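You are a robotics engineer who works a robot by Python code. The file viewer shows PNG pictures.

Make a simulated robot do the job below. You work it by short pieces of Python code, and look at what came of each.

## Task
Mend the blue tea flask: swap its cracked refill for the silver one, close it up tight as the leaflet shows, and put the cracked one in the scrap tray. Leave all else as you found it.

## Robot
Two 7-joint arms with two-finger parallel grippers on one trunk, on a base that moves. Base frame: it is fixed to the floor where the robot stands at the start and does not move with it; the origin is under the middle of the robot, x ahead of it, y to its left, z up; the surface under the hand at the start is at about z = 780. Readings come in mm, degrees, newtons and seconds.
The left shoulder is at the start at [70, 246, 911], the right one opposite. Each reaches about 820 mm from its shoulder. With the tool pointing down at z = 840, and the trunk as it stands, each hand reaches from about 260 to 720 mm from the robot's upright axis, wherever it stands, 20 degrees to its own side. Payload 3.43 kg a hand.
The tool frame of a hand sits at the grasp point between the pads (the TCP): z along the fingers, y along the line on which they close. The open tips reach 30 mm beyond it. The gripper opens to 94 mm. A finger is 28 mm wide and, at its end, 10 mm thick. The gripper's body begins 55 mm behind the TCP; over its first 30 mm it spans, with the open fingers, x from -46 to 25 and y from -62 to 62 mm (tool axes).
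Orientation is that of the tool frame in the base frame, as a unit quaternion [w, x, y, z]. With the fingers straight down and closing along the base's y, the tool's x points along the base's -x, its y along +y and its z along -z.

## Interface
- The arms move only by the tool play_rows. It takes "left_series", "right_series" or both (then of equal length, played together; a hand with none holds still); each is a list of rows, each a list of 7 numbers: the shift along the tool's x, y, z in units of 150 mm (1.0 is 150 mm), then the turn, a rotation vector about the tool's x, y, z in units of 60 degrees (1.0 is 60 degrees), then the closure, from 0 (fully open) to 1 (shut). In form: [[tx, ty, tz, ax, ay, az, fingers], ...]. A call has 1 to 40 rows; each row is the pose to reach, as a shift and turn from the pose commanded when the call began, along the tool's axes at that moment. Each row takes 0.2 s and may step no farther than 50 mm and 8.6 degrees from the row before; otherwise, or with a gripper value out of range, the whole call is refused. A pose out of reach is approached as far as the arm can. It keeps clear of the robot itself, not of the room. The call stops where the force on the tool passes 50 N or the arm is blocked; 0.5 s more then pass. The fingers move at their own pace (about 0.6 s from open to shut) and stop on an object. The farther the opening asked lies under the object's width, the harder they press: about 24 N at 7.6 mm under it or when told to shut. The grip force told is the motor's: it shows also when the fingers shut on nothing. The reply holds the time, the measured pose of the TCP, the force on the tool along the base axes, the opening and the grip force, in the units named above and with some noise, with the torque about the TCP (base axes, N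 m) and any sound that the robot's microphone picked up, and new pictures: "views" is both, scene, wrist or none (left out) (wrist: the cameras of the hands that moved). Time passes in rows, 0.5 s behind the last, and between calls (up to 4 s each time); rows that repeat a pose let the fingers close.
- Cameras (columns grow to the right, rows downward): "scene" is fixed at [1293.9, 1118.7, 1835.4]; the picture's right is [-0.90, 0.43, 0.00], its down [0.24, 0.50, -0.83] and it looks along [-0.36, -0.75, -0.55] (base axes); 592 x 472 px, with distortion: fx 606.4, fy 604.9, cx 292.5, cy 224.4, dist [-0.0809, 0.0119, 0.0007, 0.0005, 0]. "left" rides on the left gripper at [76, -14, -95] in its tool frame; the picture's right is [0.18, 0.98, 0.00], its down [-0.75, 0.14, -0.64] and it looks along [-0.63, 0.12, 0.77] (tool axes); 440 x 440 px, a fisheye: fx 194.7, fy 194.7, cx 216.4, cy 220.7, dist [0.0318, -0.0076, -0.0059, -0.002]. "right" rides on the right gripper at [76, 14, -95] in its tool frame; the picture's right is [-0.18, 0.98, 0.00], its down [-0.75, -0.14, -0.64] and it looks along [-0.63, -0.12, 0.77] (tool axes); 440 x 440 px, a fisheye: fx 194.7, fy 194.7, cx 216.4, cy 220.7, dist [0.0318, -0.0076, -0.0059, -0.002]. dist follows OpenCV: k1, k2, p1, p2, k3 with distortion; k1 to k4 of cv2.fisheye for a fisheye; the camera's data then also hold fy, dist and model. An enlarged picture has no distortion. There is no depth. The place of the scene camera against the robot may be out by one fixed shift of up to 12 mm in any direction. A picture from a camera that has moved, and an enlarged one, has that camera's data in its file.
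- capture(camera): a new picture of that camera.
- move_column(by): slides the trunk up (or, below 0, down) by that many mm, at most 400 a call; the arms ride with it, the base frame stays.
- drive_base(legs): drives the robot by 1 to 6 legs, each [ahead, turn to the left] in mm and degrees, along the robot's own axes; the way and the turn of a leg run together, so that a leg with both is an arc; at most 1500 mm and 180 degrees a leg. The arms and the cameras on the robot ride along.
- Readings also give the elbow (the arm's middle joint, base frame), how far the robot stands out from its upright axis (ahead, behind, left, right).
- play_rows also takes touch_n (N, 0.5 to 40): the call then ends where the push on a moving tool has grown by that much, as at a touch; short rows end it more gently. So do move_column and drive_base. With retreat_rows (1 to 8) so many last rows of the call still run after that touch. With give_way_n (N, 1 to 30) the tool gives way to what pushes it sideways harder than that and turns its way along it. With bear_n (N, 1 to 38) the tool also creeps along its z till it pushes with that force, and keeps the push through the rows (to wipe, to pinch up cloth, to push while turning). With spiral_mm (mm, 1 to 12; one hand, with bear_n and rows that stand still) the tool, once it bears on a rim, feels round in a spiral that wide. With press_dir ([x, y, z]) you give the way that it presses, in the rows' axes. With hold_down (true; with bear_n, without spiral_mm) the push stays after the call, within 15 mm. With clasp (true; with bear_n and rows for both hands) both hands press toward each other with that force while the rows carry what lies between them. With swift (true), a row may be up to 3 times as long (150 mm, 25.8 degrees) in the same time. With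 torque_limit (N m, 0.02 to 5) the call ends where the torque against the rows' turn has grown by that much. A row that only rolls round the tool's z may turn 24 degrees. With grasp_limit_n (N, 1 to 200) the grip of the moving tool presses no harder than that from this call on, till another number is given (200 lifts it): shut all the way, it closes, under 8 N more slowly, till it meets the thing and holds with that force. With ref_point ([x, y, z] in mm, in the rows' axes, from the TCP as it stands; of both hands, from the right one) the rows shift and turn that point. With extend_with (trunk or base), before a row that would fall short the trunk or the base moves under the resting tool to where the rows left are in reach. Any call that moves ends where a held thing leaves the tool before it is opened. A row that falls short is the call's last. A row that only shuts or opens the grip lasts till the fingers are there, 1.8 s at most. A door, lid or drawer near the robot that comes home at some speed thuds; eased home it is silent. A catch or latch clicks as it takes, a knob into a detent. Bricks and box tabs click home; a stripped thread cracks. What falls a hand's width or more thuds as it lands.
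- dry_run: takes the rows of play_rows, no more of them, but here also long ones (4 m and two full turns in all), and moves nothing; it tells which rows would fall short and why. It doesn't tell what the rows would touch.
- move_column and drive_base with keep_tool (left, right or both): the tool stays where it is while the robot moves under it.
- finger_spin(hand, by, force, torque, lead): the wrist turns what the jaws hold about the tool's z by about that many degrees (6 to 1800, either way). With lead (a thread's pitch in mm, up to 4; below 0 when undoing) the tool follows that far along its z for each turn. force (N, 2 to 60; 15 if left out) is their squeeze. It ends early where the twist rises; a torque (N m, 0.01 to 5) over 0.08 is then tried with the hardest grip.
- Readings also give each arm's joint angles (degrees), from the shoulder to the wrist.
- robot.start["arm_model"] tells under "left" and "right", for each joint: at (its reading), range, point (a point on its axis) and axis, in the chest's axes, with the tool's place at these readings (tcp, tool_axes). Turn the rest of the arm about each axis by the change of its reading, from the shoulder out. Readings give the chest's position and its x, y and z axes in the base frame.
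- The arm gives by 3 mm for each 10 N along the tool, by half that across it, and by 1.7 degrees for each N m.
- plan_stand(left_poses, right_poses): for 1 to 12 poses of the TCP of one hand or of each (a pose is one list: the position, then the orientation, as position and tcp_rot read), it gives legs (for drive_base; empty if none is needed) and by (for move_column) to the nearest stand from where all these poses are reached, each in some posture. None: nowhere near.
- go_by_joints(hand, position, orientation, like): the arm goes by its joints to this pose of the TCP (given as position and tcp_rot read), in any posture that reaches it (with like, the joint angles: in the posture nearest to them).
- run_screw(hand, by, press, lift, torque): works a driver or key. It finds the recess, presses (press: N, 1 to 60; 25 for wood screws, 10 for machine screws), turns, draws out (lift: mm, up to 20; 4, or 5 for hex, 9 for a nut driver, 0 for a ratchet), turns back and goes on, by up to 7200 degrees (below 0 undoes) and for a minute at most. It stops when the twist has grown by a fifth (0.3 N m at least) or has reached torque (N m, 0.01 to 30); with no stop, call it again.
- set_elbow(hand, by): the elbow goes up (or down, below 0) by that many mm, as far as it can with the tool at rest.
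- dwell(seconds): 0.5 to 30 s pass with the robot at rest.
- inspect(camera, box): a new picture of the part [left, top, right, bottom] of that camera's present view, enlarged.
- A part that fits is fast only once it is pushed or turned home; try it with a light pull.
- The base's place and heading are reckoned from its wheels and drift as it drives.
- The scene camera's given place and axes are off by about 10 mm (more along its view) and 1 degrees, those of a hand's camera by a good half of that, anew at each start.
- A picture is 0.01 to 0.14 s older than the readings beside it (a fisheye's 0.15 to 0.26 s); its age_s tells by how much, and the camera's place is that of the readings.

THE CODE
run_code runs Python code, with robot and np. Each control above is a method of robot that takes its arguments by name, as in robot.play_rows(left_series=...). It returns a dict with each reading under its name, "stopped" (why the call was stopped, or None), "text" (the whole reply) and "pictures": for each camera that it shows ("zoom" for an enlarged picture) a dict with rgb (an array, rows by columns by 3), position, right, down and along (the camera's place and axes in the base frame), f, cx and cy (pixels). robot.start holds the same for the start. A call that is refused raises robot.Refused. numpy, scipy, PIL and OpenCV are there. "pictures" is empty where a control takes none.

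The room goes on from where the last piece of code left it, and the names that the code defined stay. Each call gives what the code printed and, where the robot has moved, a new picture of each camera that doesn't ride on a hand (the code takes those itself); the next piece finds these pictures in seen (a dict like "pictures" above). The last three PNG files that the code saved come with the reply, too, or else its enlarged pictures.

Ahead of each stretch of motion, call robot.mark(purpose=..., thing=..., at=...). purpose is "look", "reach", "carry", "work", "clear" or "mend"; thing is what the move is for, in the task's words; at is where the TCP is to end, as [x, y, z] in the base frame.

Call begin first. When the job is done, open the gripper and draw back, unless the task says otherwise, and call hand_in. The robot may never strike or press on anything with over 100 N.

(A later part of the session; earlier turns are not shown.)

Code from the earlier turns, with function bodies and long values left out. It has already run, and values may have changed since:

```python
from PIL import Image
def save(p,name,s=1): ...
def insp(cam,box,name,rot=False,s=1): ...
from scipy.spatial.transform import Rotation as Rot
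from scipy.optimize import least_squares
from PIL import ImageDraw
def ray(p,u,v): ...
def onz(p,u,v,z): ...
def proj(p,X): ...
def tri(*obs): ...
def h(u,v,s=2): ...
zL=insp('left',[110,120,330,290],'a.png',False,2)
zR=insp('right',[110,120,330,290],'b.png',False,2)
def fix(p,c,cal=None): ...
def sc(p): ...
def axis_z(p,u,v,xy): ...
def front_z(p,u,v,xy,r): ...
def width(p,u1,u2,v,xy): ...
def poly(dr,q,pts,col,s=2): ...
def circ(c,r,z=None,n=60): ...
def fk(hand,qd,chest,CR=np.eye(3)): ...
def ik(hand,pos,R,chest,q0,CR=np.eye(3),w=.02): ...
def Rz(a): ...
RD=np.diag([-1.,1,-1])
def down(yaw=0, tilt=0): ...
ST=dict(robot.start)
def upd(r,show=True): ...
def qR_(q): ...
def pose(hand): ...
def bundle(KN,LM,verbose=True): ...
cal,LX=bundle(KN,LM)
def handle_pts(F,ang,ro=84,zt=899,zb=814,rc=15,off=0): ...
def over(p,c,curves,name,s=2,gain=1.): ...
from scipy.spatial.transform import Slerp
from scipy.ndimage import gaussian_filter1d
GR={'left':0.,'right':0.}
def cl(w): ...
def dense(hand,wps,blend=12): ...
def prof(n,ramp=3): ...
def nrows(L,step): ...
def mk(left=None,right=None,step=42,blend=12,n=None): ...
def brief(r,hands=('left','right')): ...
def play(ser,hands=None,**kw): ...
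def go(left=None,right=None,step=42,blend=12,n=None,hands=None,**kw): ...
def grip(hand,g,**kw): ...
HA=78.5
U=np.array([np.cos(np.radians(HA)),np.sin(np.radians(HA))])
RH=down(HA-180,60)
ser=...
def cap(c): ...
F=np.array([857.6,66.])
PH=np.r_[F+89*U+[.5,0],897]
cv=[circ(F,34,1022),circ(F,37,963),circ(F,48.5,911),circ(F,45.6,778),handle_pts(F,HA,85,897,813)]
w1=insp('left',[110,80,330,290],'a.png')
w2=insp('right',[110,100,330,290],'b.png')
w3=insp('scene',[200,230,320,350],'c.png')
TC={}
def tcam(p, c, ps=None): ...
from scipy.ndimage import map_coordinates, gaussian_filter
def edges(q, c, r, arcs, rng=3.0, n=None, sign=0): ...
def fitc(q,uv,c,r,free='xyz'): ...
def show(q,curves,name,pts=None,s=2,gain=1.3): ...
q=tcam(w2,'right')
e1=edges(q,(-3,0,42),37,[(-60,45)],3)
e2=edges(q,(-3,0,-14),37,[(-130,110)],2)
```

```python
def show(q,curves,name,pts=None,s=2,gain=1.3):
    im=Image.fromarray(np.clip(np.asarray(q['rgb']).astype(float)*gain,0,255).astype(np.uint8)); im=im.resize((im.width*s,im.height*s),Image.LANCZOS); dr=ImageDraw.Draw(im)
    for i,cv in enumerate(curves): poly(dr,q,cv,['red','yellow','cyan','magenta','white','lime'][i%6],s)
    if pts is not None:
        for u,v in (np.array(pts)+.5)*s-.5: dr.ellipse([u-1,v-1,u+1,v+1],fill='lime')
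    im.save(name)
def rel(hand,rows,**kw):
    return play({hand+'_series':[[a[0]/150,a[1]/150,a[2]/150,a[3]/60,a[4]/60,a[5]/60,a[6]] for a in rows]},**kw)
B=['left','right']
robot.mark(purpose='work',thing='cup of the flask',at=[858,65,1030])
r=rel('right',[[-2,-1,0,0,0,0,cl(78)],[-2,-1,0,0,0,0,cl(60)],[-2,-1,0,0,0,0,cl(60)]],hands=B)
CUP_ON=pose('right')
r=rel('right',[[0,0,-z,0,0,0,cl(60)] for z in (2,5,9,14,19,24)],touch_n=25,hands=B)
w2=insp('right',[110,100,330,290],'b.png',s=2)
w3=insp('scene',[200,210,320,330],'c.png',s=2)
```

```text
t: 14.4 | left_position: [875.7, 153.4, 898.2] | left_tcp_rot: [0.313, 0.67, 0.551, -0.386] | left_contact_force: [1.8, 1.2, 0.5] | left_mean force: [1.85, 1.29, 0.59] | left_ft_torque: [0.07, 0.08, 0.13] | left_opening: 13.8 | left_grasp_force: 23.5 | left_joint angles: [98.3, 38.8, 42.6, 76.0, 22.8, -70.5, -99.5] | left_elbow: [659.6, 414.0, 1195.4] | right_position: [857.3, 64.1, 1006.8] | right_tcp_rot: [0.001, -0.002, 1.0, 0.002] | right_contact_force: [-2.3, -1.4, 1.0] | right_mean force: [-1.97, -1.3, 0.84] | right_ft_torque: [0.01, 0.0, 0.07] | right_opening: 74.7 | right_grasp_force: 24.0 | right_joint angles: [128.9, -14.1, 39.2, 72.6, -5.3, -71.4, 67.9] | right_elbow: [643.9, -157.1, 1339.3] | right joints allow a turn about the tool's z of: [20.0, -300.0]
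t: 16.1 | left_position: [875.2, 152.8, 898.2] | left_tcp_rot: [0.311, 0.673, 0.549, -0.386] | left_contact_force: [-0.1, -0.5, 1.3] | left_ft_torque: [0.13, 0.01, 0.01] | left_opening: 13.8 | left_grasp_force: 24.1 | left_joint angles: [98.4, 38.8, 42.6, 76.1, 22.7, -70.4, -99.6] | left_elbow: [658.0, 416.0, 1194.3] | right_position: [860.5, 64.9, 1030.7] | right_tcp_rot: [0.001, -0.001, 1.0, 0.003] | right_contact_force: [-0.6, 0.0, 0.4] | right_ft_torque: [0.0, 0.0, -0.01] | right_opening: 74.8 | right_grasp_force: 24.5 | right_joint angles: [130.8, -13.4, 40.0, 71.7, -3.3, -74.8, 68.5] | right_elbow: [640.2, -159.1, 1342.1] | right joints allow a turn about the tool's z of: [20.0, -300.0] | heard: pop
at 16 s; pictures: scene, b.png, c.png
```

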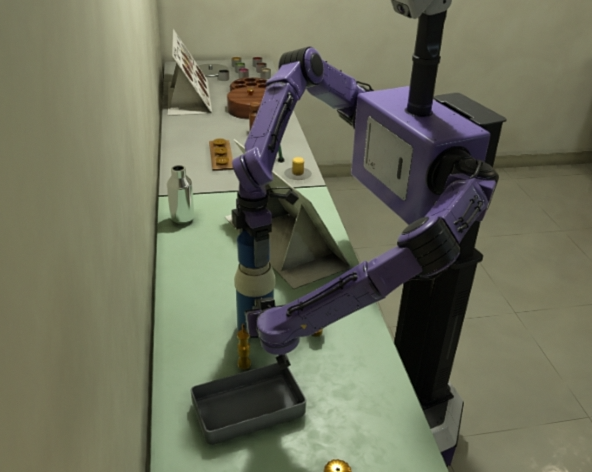

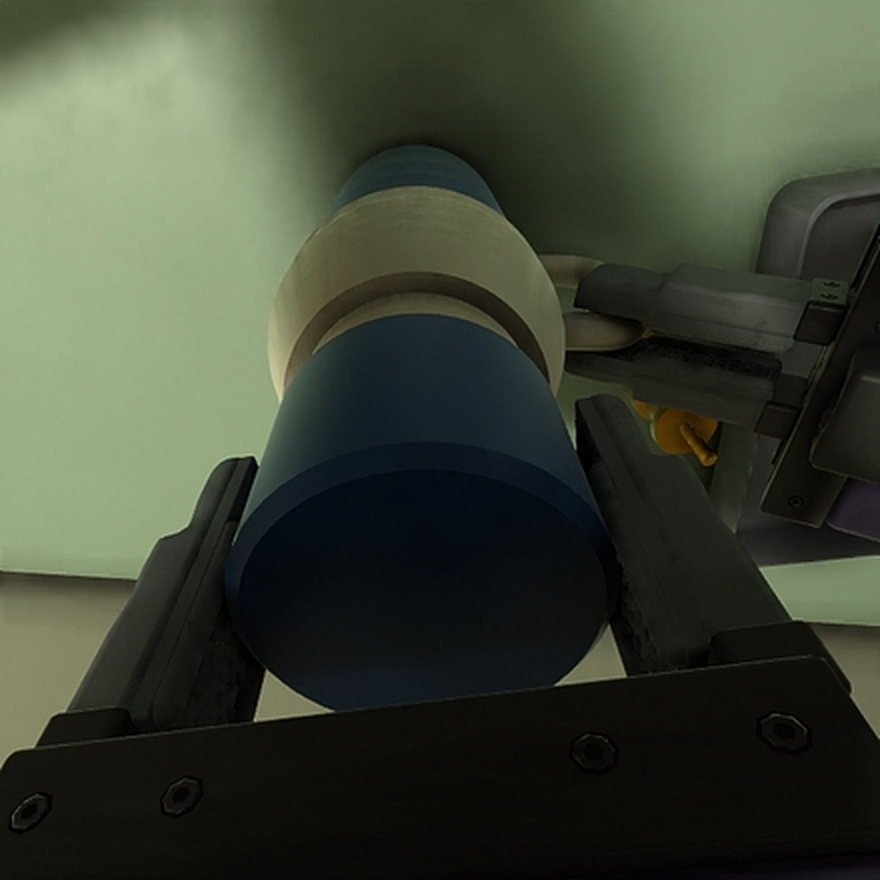

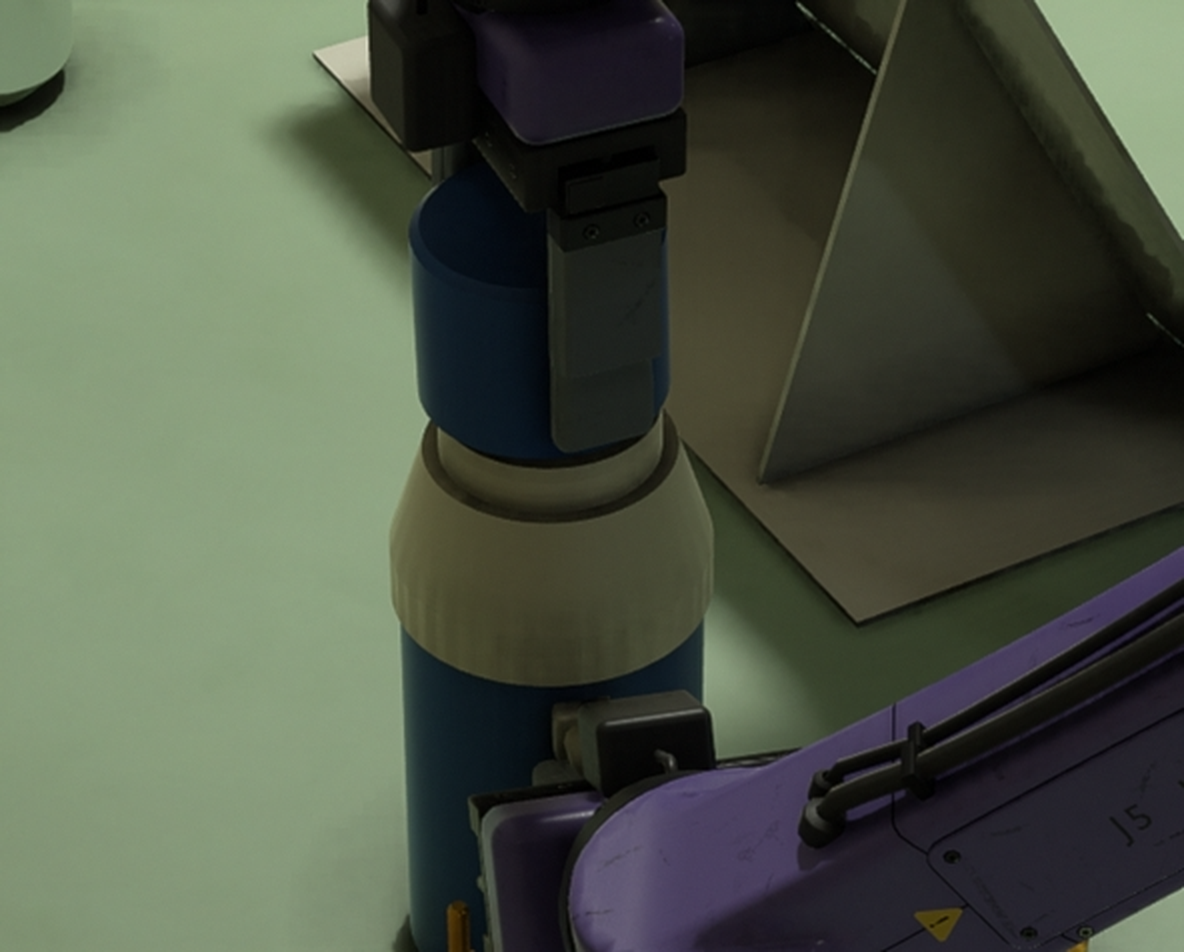

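```python
def segd(a,b,c,d):
    t=np.linspace(0,1,40)[:,None]; A=a+(b-a)*t; C=c+(d-c)*t
    return np.linalg.norm(A[:,None]-C[None],axis=2).min()
def sim(ser):
    for k,rows in ser.items():
        hd=k[:-7]; p0,R0=pose(hd); q=np.array(ST[hd+'_joint angles']); ch=np.array(ST['chest position']); CR=np.array(ST['chest axes']).T; m=[]
        for a in rows:
            p=p0+R0@np.array(a[:3])*150; R=R0@Rot.from_rotvec(np.radians(np.array(a[3:6])*60)).as_matrix()
            q,e=ik(hd,p,R,ch,q,CR); pts=fk(hd,q,ch,CR)[2]
            m.append((segd(pts[4],pts[5],LX['lt'],LX['lt2']),e,segd(p+R@[90,0,-110],p+R@[0,0,-110],LX['lt'],LX['lt2'])))
        m=np.array(m); print(hd,len(rows),'forearm-leaflet',m[:,0].min().round(),'cam',m[:,2].min().round(),'err',m[:,1].max().round(1),'q',q,'elbow',pts[3])
    print(robot.dry_run(**ser)['text'])
ZT=780.
S_CUP=np.array([850,-310.]); S_STOP=np.array([935,-245.]); S_SH=np.array([850,-185.]); S_RING=np.array([905,-80.])
def at(xy,z): return np.array([xy[0],xy[1],z],float)
D0=down(0)
ser=mk(right=[(at([859,65],1095),D0,None),(at([857,-30],1090),None,None),(at(S_CUP,900),None,None),(at(S_CUP,830),None,None)],blend=18)
sim(ser)
```

```text
right 16 forearm-leaflet 117.0 cam 72.0 err 0.0 q [119.6  29.   14.   94.5 -39.7 -40.8  35.9] elbow [ 652.1 -378.3 1282.5]
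every row is in reach
at 16 s; pictures: scene
```

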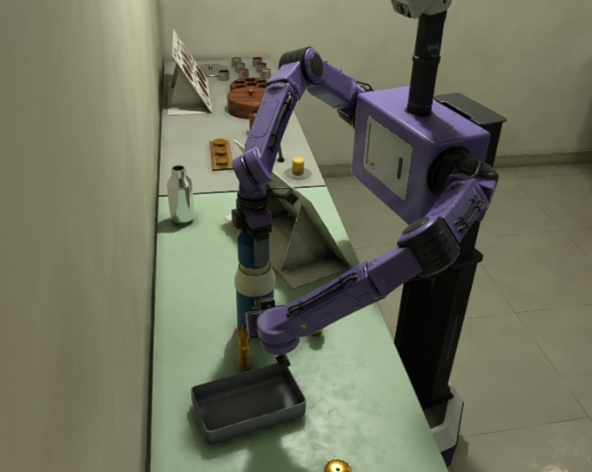

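```python
S_CUP=np.array([862,-310.]); S_STOP=np.array([945,-240.]); S_SH=np.array([855,-180.]); S_RING=np.array([905,-72.])
robot.mark(purpose='carry',thing='cup of the flask',at=at(S_CUP,821).tolist())
r=go(right=[(at([859,65],1095),D0,None),(at([857,-30],1090),None,None),(at(S_CUP,900),None,None),(at(S_CUP,829),None,None)],blend=18)
g=GR['right']
r=rel('right',[[0,0,z,0,0,0,g] for z in np.arange(2,17,2)],touch_n=3)
v1=insp('scene',[220,230,290,300],'a.png',s=2)
v2=insp('right',[110,100,330,290],'b.png',s=2)
```

```text
t: 19.8 | right_position: [857.3, -311.5, 829.0] | right_tcp_rot: [-0.003, 0.002, 1.0, 0.0] | right_contact_force: [0.0, 0.2, -0.9] | right_ft_torque: [0.0, 0.01, -0.01] | right_opening: 74.8 | right_grasp_force: 23.9 | right_joint angles: [118.2, 29.0, 15.0, 92.2, -38.4, -42.5, 35.3] | right_elbow: [656.5, -378.6, 1277.1] | right joints allow a turn about the tool's z of: [200.0, -230.0]
t: 21.8 | right_position: [858.6, -310.5, 820.2] | right_tcp_rot: [-0.003, 0.002, 1.0, -0.001] | right_contact_force: [0.0, 0.1, -0.2] | right_ft_torque: [-0.01, 0.02, 0.02] | right_opening: 74.6 | right_grasp_force: 23.9 | right_joint angles: [116.6, 28.4, 15.2, 91.1, -38.3, -41.6, 35.0] | right_elbow: [658.4, -374.9, 1269.6] | right joints allow a turn about the tool's z of: [200.0, -230.0] | stopped in row 7 (right hand): the force on the tool changed by as much as was asked; the commanded pose now lies on the row's line, as far along as the tool got
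at 22 s; pictures: scene, a.png, b.png
```

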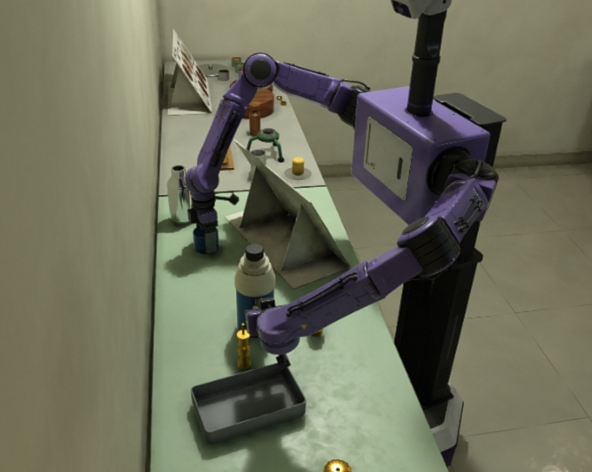

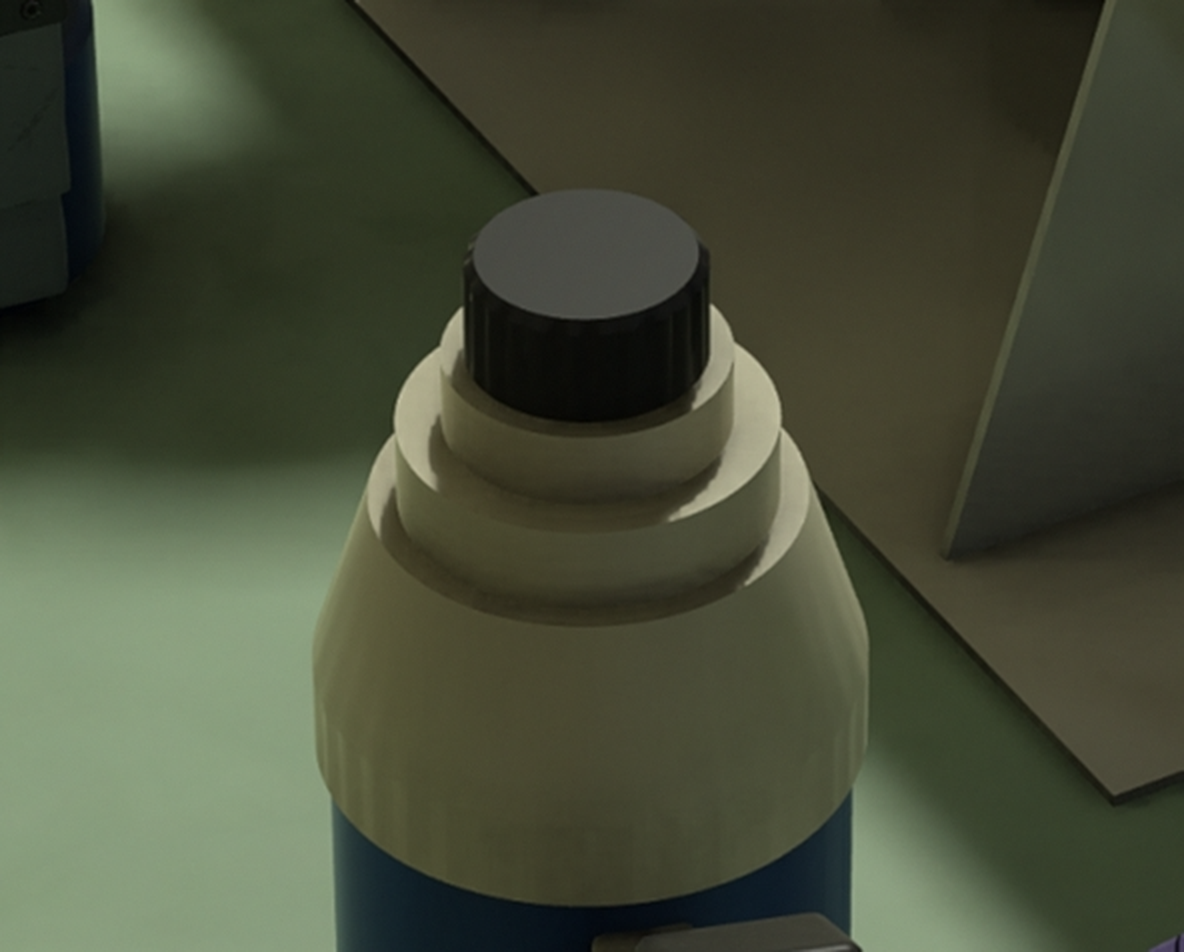

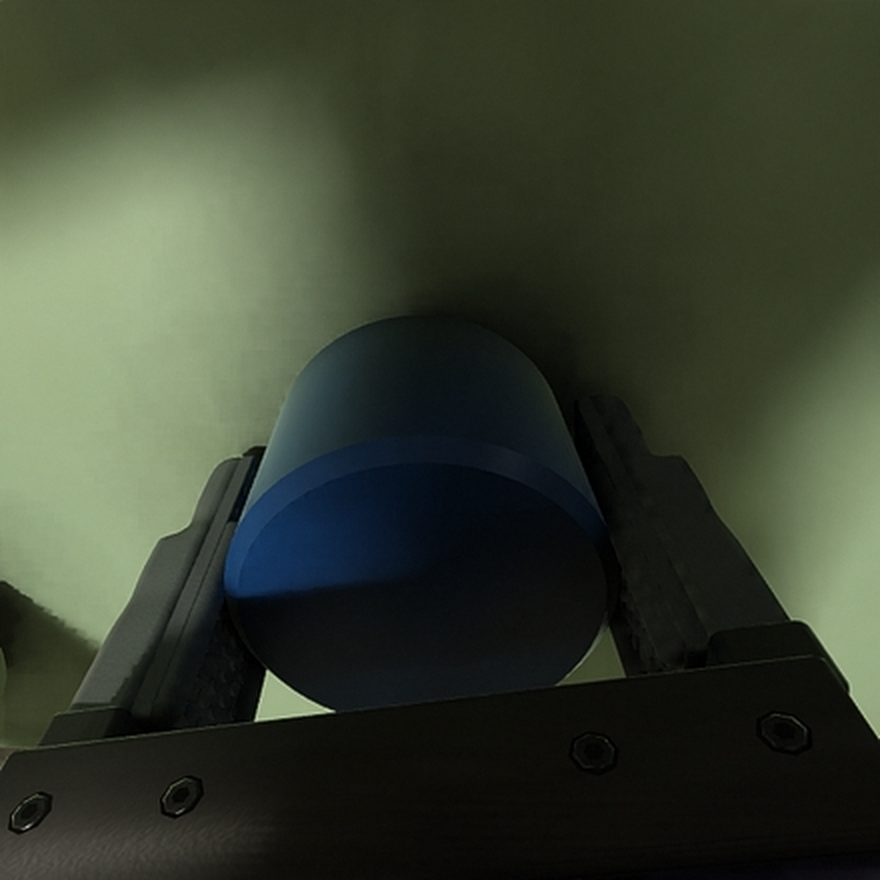

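```python
CUP_T=pose('right')
q=sc(v1); Fs=np.array([855.7,63.8])
print('stopper top',axis_z(q,*h(586,254),Fs),width(q,463,710,275,Fs))
print('neck top',axis_z(q,*h(587,351),Fs),width(q,440,734,352,Fs),front_z(q,*h(587,436),Fs,25),'stopper bottom',front_z(q,*h(587,421),Fs,21))
print('collar top',width(q,394,781,418,Fs),front_z(q,*h(587,532),Fs,33),'ledge',front_z(q,*h(587,627),Fs,38.5),width(q,367,810,495,Fs))
print('skirt bottom',front_z(q,*h(587,906),Fs,48.5))
```

```text
stopper top [ 855.7   63.8 1014.2] 41.8709292232335
neck top [855.7  63.8 993.9] 50.14634514468368 [865.3  86.9 994.4] stopper bottom [863.7  83.2 994.6]
collar top 66.34492740386288 [868.4  94.2 980.2] ledge [870.6  99.3 964.3] 76.41105855928149
skirt bottom [874.8 108.4 911.6]
at 22 s; pictures: none, as the robot has not moved
```

```python
F=np.array([858.,65.])
def release_go(hand,g,wps,nopen=2,**kw):
    GR[hand]=g; ser=mk(**{hand:wps},**kw); k=hand+'_series'
    ser[k]=[[0,0,0,0,0,0,g]]*nopen+ser[k]
    return play(ser)
robot.mark(purpose='reach',thing='stopper of the flask',at=at(F,1030).tolist())
r=release_go('right',0,[(at(CUP_T[0],900),None,None),(at([858,-30],1085),D0,cl(70)),(at(F,1090),None,cl(58)),(at(F,1052),None,None)],nopen=1,blend=18)
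def meas(circles,name='a.png',box=[120,110,320,270],gain=1.6,c='right'):
    # circles: (world z, r, arcs in tool angles, range, free); result in tool frame and as world xy
    p=insp(c,box,name); q=tcam(p,c); pp,R=pose(c); cs=[]; E=[]; out=[]
    for zw,rr,arcs,rng,free,*c0 in circles:
        x=np.r_[c0[0] if c0 else (0,0),pp[2]-zw,rr]
        for rg in (rng,min(rng,1.2)):
            e=edges(q,x[:3],x[3],arcs,rg); x,err=fitc(q,e,x[:3],x[3],free)
        w=pp+R@x[:3]; print('tool',x,'err',err,len(e),'world',w); cs.append(circ(x[:3],x[3])); E.append(e); out.append(x)
    show(q,cs,name,np.vstack(E),gain=gain); return q,out
q,o=meas([(1016.3,19.2,[(0,360)],2.5,'xyz'),(982.3,33.2,[(-100,100)],3,'xyz')])
```

```text
t: 25.9 | right_position: [855.7, 65.8, 1053.0] | right_tcp_rot: [0.001, 0.0, 1.0, -0.002] | right_contact_force: [-0.1, 0.3, 0.8] | right_ft_torque: [0.0, 0.02, -0.02] | right_opening: 57.5 | right_grasp_force: 0.0 | right_joint angles: [133.4, -13.5, 40.3, 71.4, -0.7, -77.8, 69.1] | right_elbow: [632.1, -157.4, 1354.2] | right joints allow a turn about the tool's z of: [20.0, -300.0]
tool [ 3.9  1.2 33.  19.2] err 0.18 116 world [ 851.9   66.9 1020. ]
tool [ 2.7  1.4 70.3 33.2] err 0.28 54 world [853.2  66.9 982.7]
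at 26 s; pictures: scene, a.png
```

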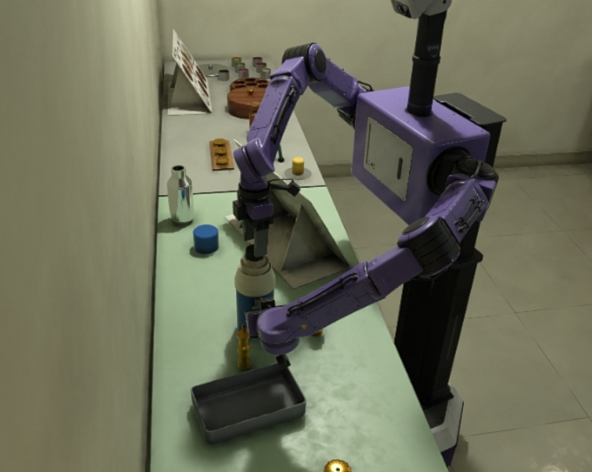

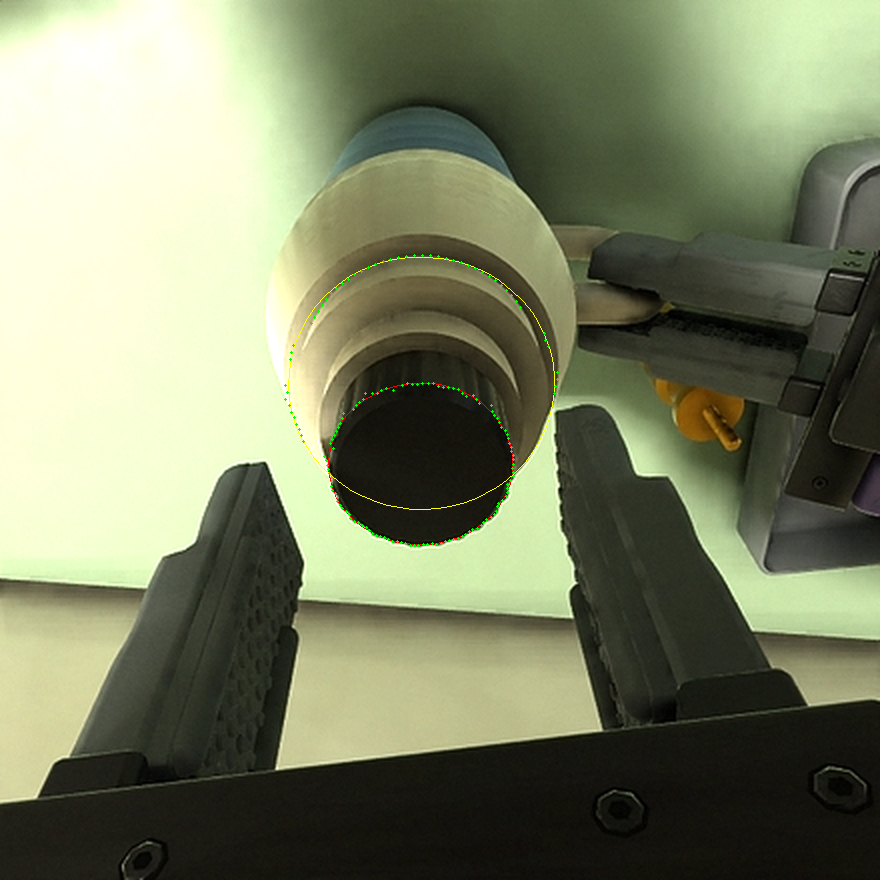

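```python
q,o=meas([(1014.3,21,[(0,360)],1.5,'xyz',(-1,0)),(982.3,33.2,[(-120,120)],2,'xyz',(-2,0)),(996.3,25.1,[(-100,100)],2,'xy',(-2,0)),(966.3,38.2,[(-70,70)],2,'xy',(-2,0))],box=[150,130,290,260],gain=1.2)
```

```text
tool [-2.9  0.  44.6 21. ] err 0.19 117 world [ 858.7   65.6 1008.4]
tool [-2.6  0.2 76.  33.2] err 0.06 75 world [858.5  65.7 977. ]
tool [-0.9  0.8 56.7 25.1] err 0.2 67 world [856.7  66.4 996.3]
tool [-1.5  0.7 86.7 38.2] err 0.17 47 world [857.4  66.1 966.3]
at 26 s; pictures: a.png
```

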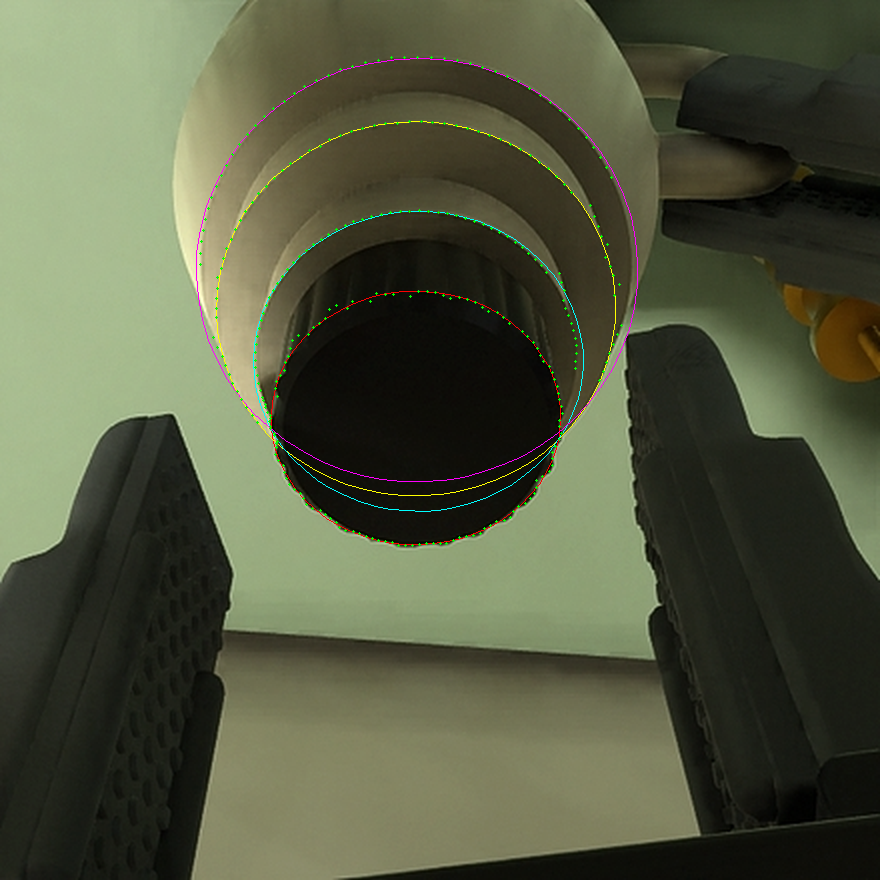

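```python
g=cl(52)
r=rel('right',[[-1,0,6,0,0,0,g],[-2.2,0,16,0,0,0,g],[-2.2,0,23,0,0,0,g]])
robot.mark(purpose='work',thing='stopper of the flask',at=[858,65,1033])
r=upd(robot.finger_spin(hand='right',by=-360,force=24,torque=1.5,lead=-3),False); brief(r)
v1=insp('scene',[220,230,290,300],'b.png',s=2)
v2=insp('right',[120,110,320,270],'a.png',s=2)
```

```text
t: 27.0 | right_position: [860.0, 65.4, 1029.1] | right_tcp_rot: [0.0, 0.0, 1.0, -0.002] | right_contact_force: [0.2, 0.3, 0.3] | right_ft_torque: [-0.02, -0.05, -0.02] | right_opening: 51.7 | right_grasp_force: 0.1 | right_joint angles: [131.0, -14.6, 39.0, 71.1, -2.0, -74.9, 68.0] | right_elbow: [639.1, -155.9, 1347.0] | right joints allow a turn about the tool's z of: [20.0, -300.0]
t: 43.6 | left_position: [875.3, 153.1, 898.2] | left_tcp_rot: [0.312, 0.673, 0.55, -0.384] | left_contact_force: [1.1, -1.1, 0.9] | left_mean force: [0.19, 0.14, 0.31] | left_ft_torque: [0.08, -0.05, 0.04] | left_opening: 13.8 | left_grasp_force: 24.2 | left_joint angles: [98.6, 38.9, 42.5, 76.3, 22.5, -70.2, -99.6] | left_elbow: [658.6, 417.5, 1195.7] | right_position: [858.2, 65.1, 1033.0] | right_tcp_rot: [-0.003, 1.0, -0.008, -0.004] | right_contact_force: [0.0, 0.4, -0.2] | right_mean force: [-0.28, -0.15, 0.25] | right_ft_torque: [0.0, 0.02, 0.05] | right_opening: 61.1 | right_grasp_force: 0.1 | right_joint angles: [104.5, 2.7, 78.0, 71.5, -40.7, -101.4, -81.6] | right_elbow: [695.2, -228.4, 1246.4] | fingers rolled: -360.0 | strokes: 3
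at 44 s; pictures: scene, b.png, a.png
```

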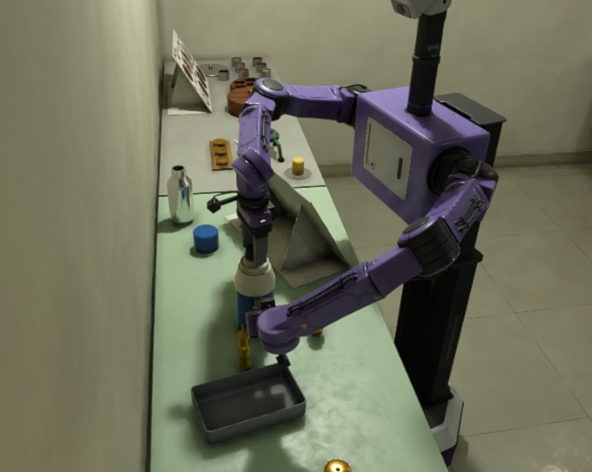

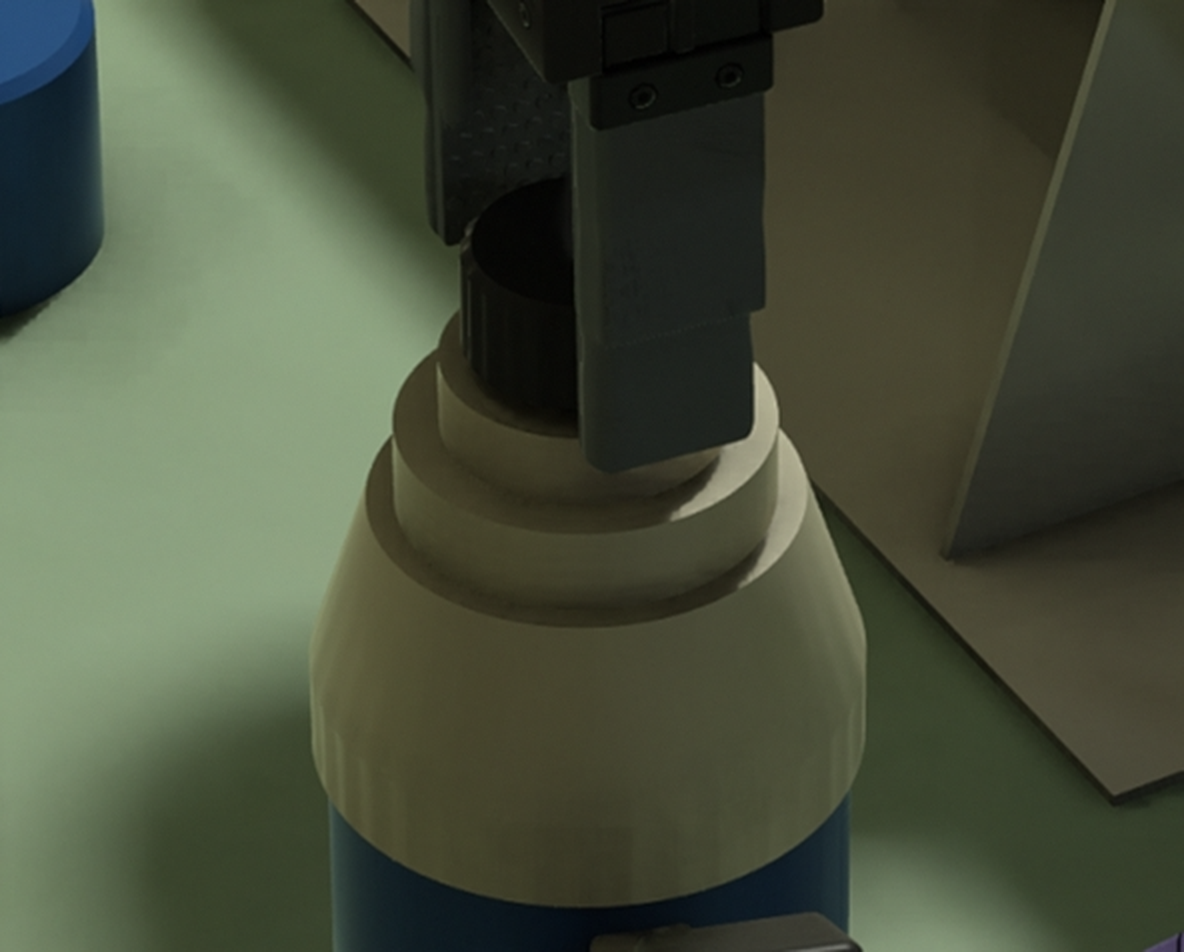

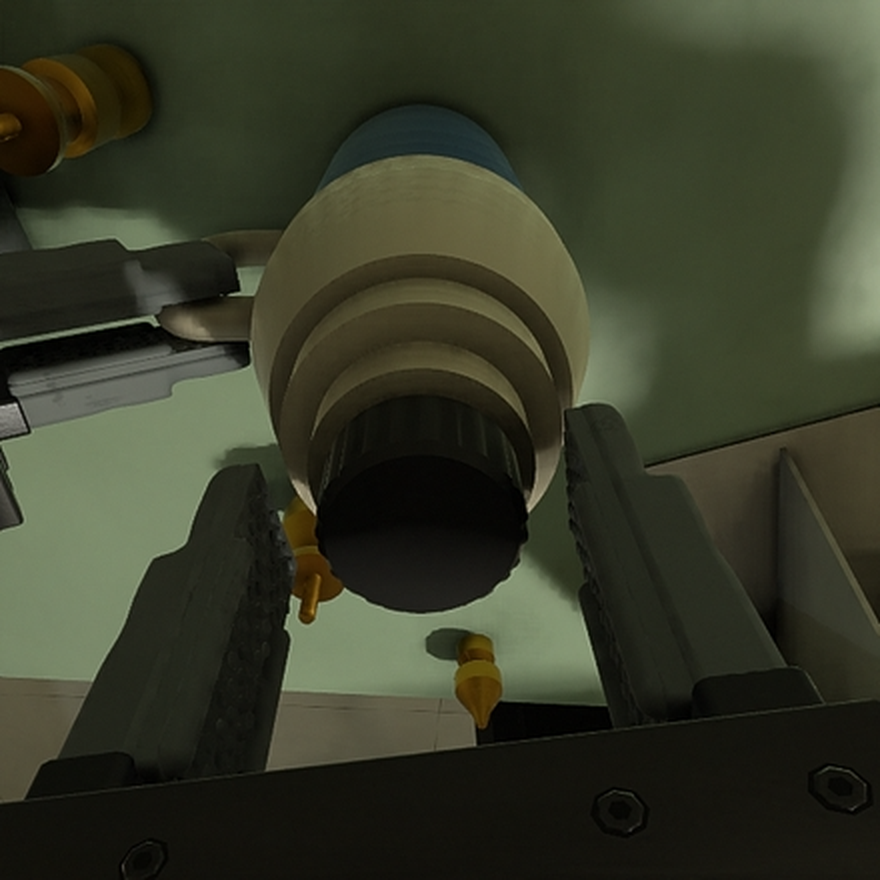

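```python
q,o=meas([(1017.3,21,[(0,360)],2,'xyz',(0,0)),(982.3,33.2,[(-100,100)],2,'xyz',(0,0)),(966.3,38.2,[(-70,70)],2,'xyz',(0,0))],box=[140,130,300,270],gain=1.2)
r=upd(robot.finger_spin(hand='right',by=-1080,force=24,torque=1.5,lead=-3),False); brief(r)
v1=insp('scene',[220,230,290,300],'b.png',s=2)
v2=insp('right',[120,110,320,270],'c.png',s=2)
```

```text
tool [-1.8  0.2 18.5 21. ] err 0.15 113 world [ 856.2   65.  1014.6]
tool [-1.3  0.4 52.9 33.2] err 0.05 64 world [856.5  65.1 980.1]
tool [-1.2  0.4 69.1 38.2] err 0.01 47 world [856.5  65.2 963.9]
t: 75.9 | left_position: [875.2, 153.2, 898.2] | left_tcp_rot: [0.313, 0.673, 0.549, -0.385] | left_contact_force: [-0.2, 0.2, 0.4] | left_ft_torque: [-0.02, -0.09, 0.02] | left_opening: 13.8 | left_grasp_force: 24.3 | left_joint angles: [99.0, 39.1, 42.5, 76.6, 22.6, -70.4, -99.4] | left_elbow: [657.4, 412.9, 1193.8] | right_position: [857.6, 64.7, 1043.6] | right_tcp_rot: [0.0, 0.648, 0.762, -0.002] | right_contact_force: [1.0, -0.7, -0.1] | right_ft_torque: [0.01, 0.04, 0.0] | right_opening: 40.1 | right_grasp_force: 24.0 | right_joint angles: [94.8, 3.2, 93.4, 70.9, -47.2, -117.2, -172.2] | right_elbow: [703.5, -232.9, 1202.3] | fingers rolled: -820.0 | strokes: 6 | stopped: it has come off its thread and is still held
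at 76 s; pictures: scene, a.png, b.png, c.png
```

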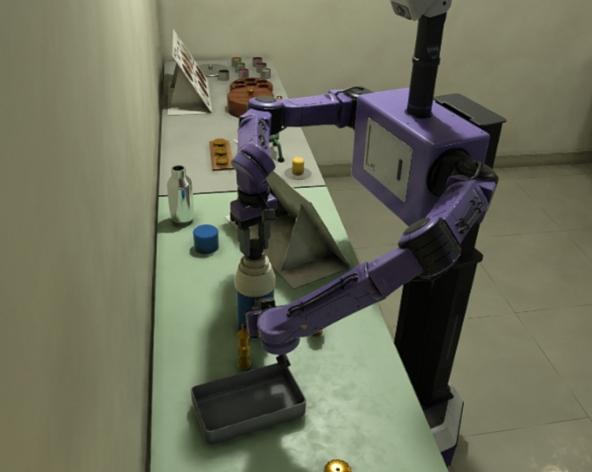

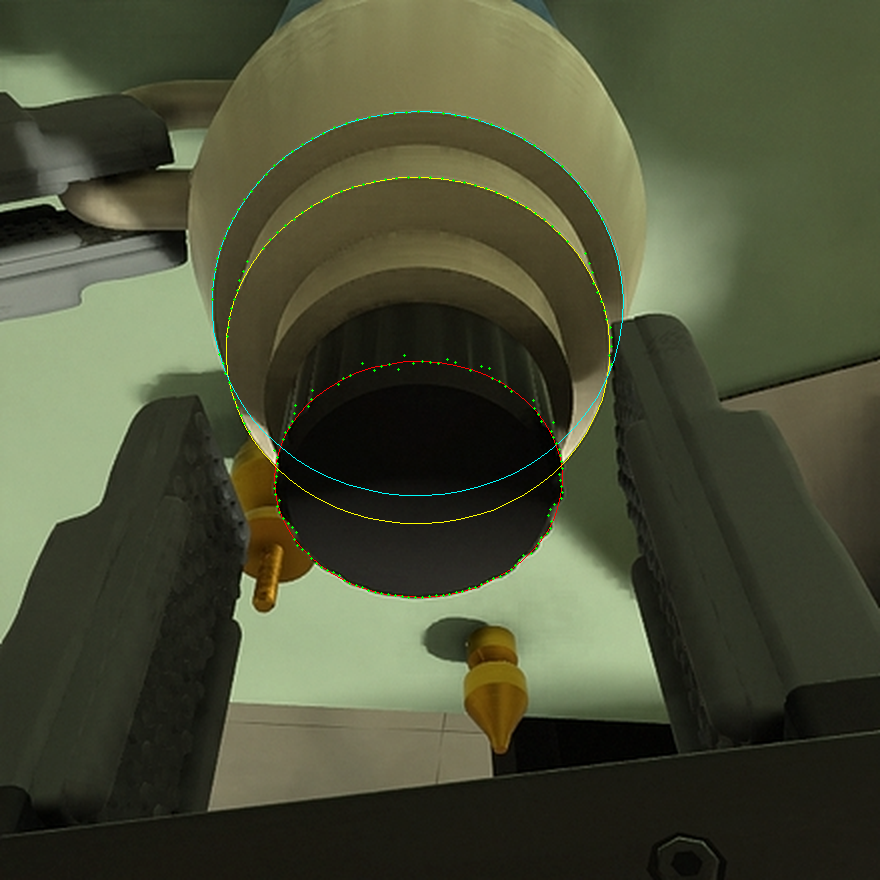

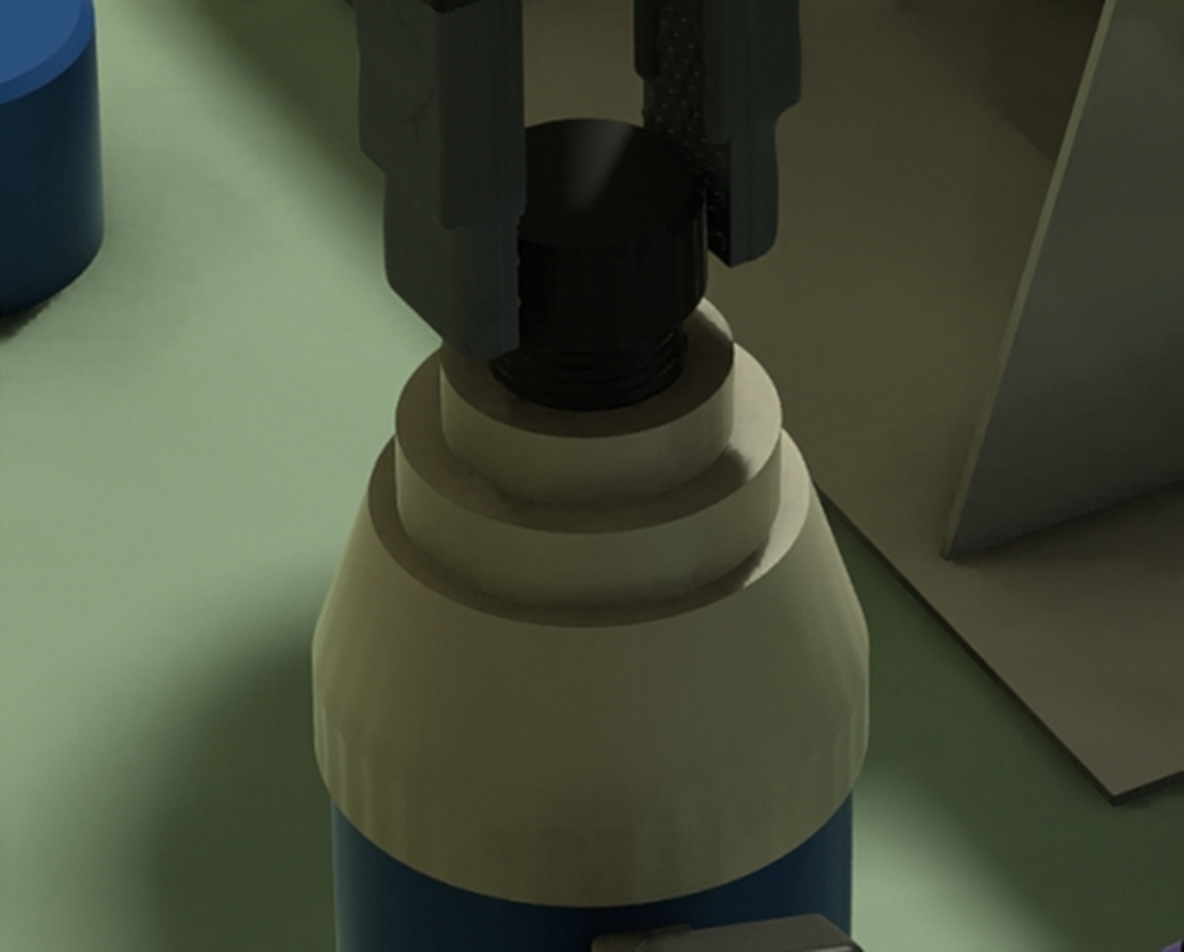

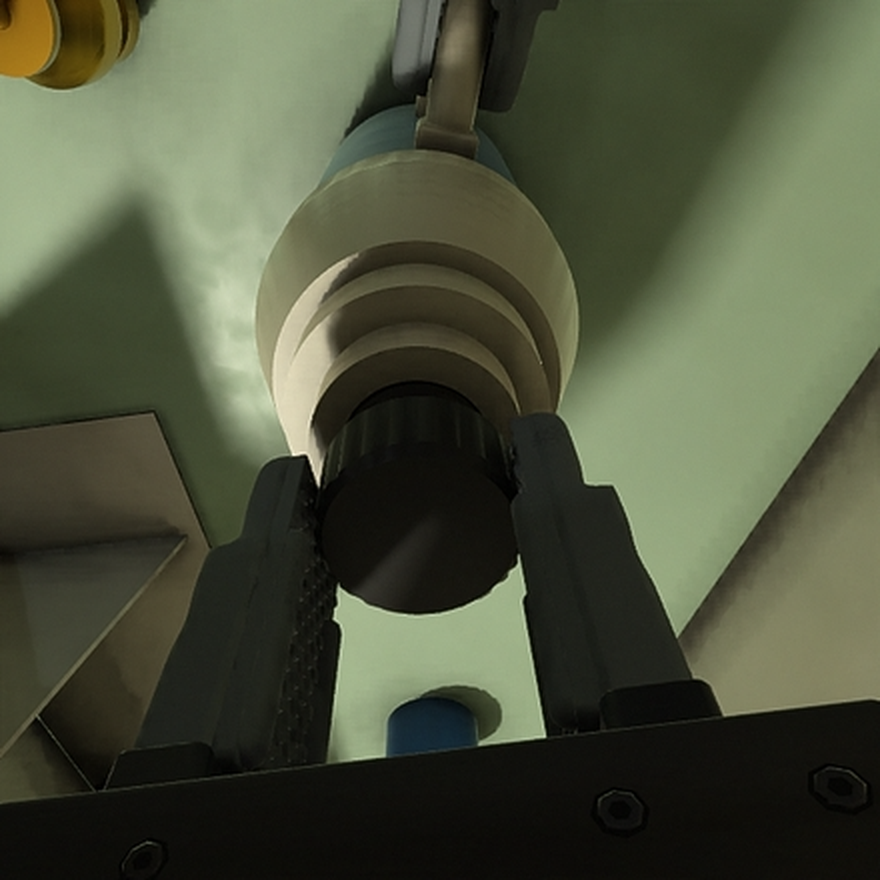

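```python
STOP_OFF=pose('right'); GR['right']=cl(25)
TC['right']['position']=TC['right']['position']+[1.0,-.3,0]; F=np.array([857.5,65.3])
def dense(hand,wps,blend=12):
    p0,R0=pose(hand); ps=[p0]; Rs=[R0]; gs=[GR[hand]]
    for p,R,g in wps:
        ps.append(ps[-1] if p is None else np.array(p,float)); Rs.append(Rs[-1] if R is None else R); gs.append(gs[-1] if g is None else g)
    L=[0]
    for i in range(1,len(ps)):
        L.append(L[-1]+max(np.linalg.norm(ps[i]-ps[i-1]),5.15*np.degrees(Rot.from_matrix(Rs[i-1].T@Rs[i]).magnitude()),1.))
    s=np.linspace(0,L[-1],max(int(L[-1]),20)+1)
    pp=np.array([np.interp(s,L,np.array(ps)[:,k]) for k in range(3)]).T
    rv=(Rot.from_matrix(R0).inv()*Slerp(L,Rot.from_matrix(Rs))(np.clip(s,0,L[-1]))).as_rotvec()
    for i in range(1,len(rv)):
        a=np.linalg.norm(rv[i])
        if a>1e-6:
            alt=rv[i]/a*(a-2*np.pi)
            if np.linalg.norm(alt-rv[i-1])<np.linalg.norm(rv[i]-rv[i-1]): rv[i]=alt
    A=np.c_[(pp-p0)@R0/150,np.degrees(rv)/60]
    if len(wps)>1 and blend:
        m=min(len(A)-1,int(4*blend)); B_=np.r_[2*A[0]-A[m:0:-1],A,2*A[-1]-A[-2:-m-2:-1]]
        A=gaussian_filter1d(B_,blend,axis=0,mode='nearest')[m:m+len(A)]
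    return s,np.c_[A,np.interp(s,L,gs)]
def yaw(hand='right'):
    R=pose(hand)[1]; return np.degrees(np.arctan2(-R[1,0],-R[0,0]))%360
print(yaw())
S_STOP=np.array([935,-235.])
for ye in (90,60):
    ser=mk(right=[(at(F,1075),down(273),None),(at([880,-60],1080),down(180),None),(at(S_STOP,910),down(ye+8),None),(at(S_STOP,850),down(ye),None)],blend=14)
    sim(ser)
```

```text
279.24496656561564
right 26 forearm-leaflet 133.0 cam 238.0 err 0.0 q [ 99.2  31.   50.3  73.  -50.6 -70.2 -37.1] elbow [ 674.2 -373.9 1199.8]
every row is in reach
right 30 forearm-leaflet 145.0 cam 206.0 err 0.0 q [102.8  28.   43.2  73.  -45.3 -66.  -10.3] elbow [ 678.  -362.4 1214.7]
every row is in reach
at 76 s; pictures: scene
```

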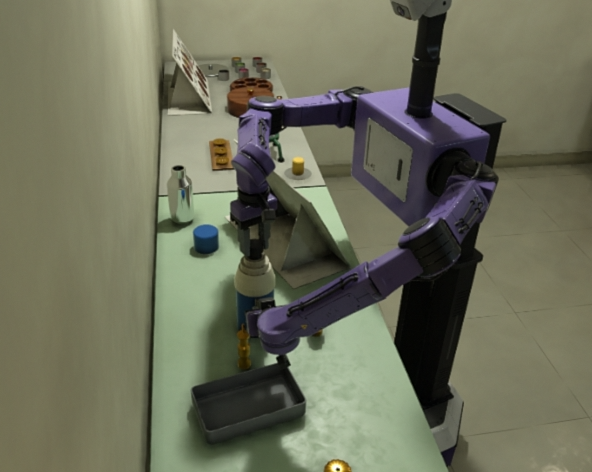

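```python
robot.mark(purpose='carry',thing='stopper of the flask',at=at(S_STOP,829).tolist())
r=go(right=[(at(F,1075),down(273),None),(at([880,-60],1080),down(180),None),(at(S_STOP,910),down(98),None),(at(S_STOP,845),down(90),None)],blend=14)
g=GR['right']
if not r['stopped']: r=rel('right',[[0,0,z,0,0,0,g] for z in [4,8,11,13,15,17,19,21,23,25]],touch_n=3)
v1=insp('scene',[150,215,290,315],'a.png',s=2)
v2=insp('right',[120,110,320,270],'b.png',s=2)
```

```text
t: 81.6 | right_position: [937.0, -234.3, 844.9] | right_tcp_rot: [0.001, 0.708, -0.706, 0.003] | right_contact_force: [0.5, 1.4, -0.5] | right_ft_torque: [0.0, 0.0, -0.03] | right_opening: 40.1 | right_grasp_force: 24.1 | right_joint angles: [98.8, 30.0, 49.4, 72.0, -50.3, -69.3, -37.8] | right_elbow: [674.9, -370.8, 1198.6] | right joints allow a turn about the tool's z of: [260.0, -140.0]
t: 83.3 | right_position: [936.6, -235.6, 832.0] | right_tcp_rot: [0.001, 0.708, -0.706, 0.002] | right_contact_force: [0.4, -0.1, -0.1] | right_ft_torque: [-0.01, 0.02, 0.02] | right_opening: 40.1 | right_grasp_force: 23.3 | right_joint angles: [97.3, 29.3, 49.1, 70.8, -50.7, -67.9, -38.8] | right_elbow: [679.0, -367.3, 1195.0] | right joints allow a turn about the tool's z of: [260.0, -140.0] | stopped in row 6 (right hand): the force on the tool changed by as much as was asked; the commanded pose now lies on the row's line, as far along as the tool got
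at 83 s; pictures: scene, a.png, b.png
```

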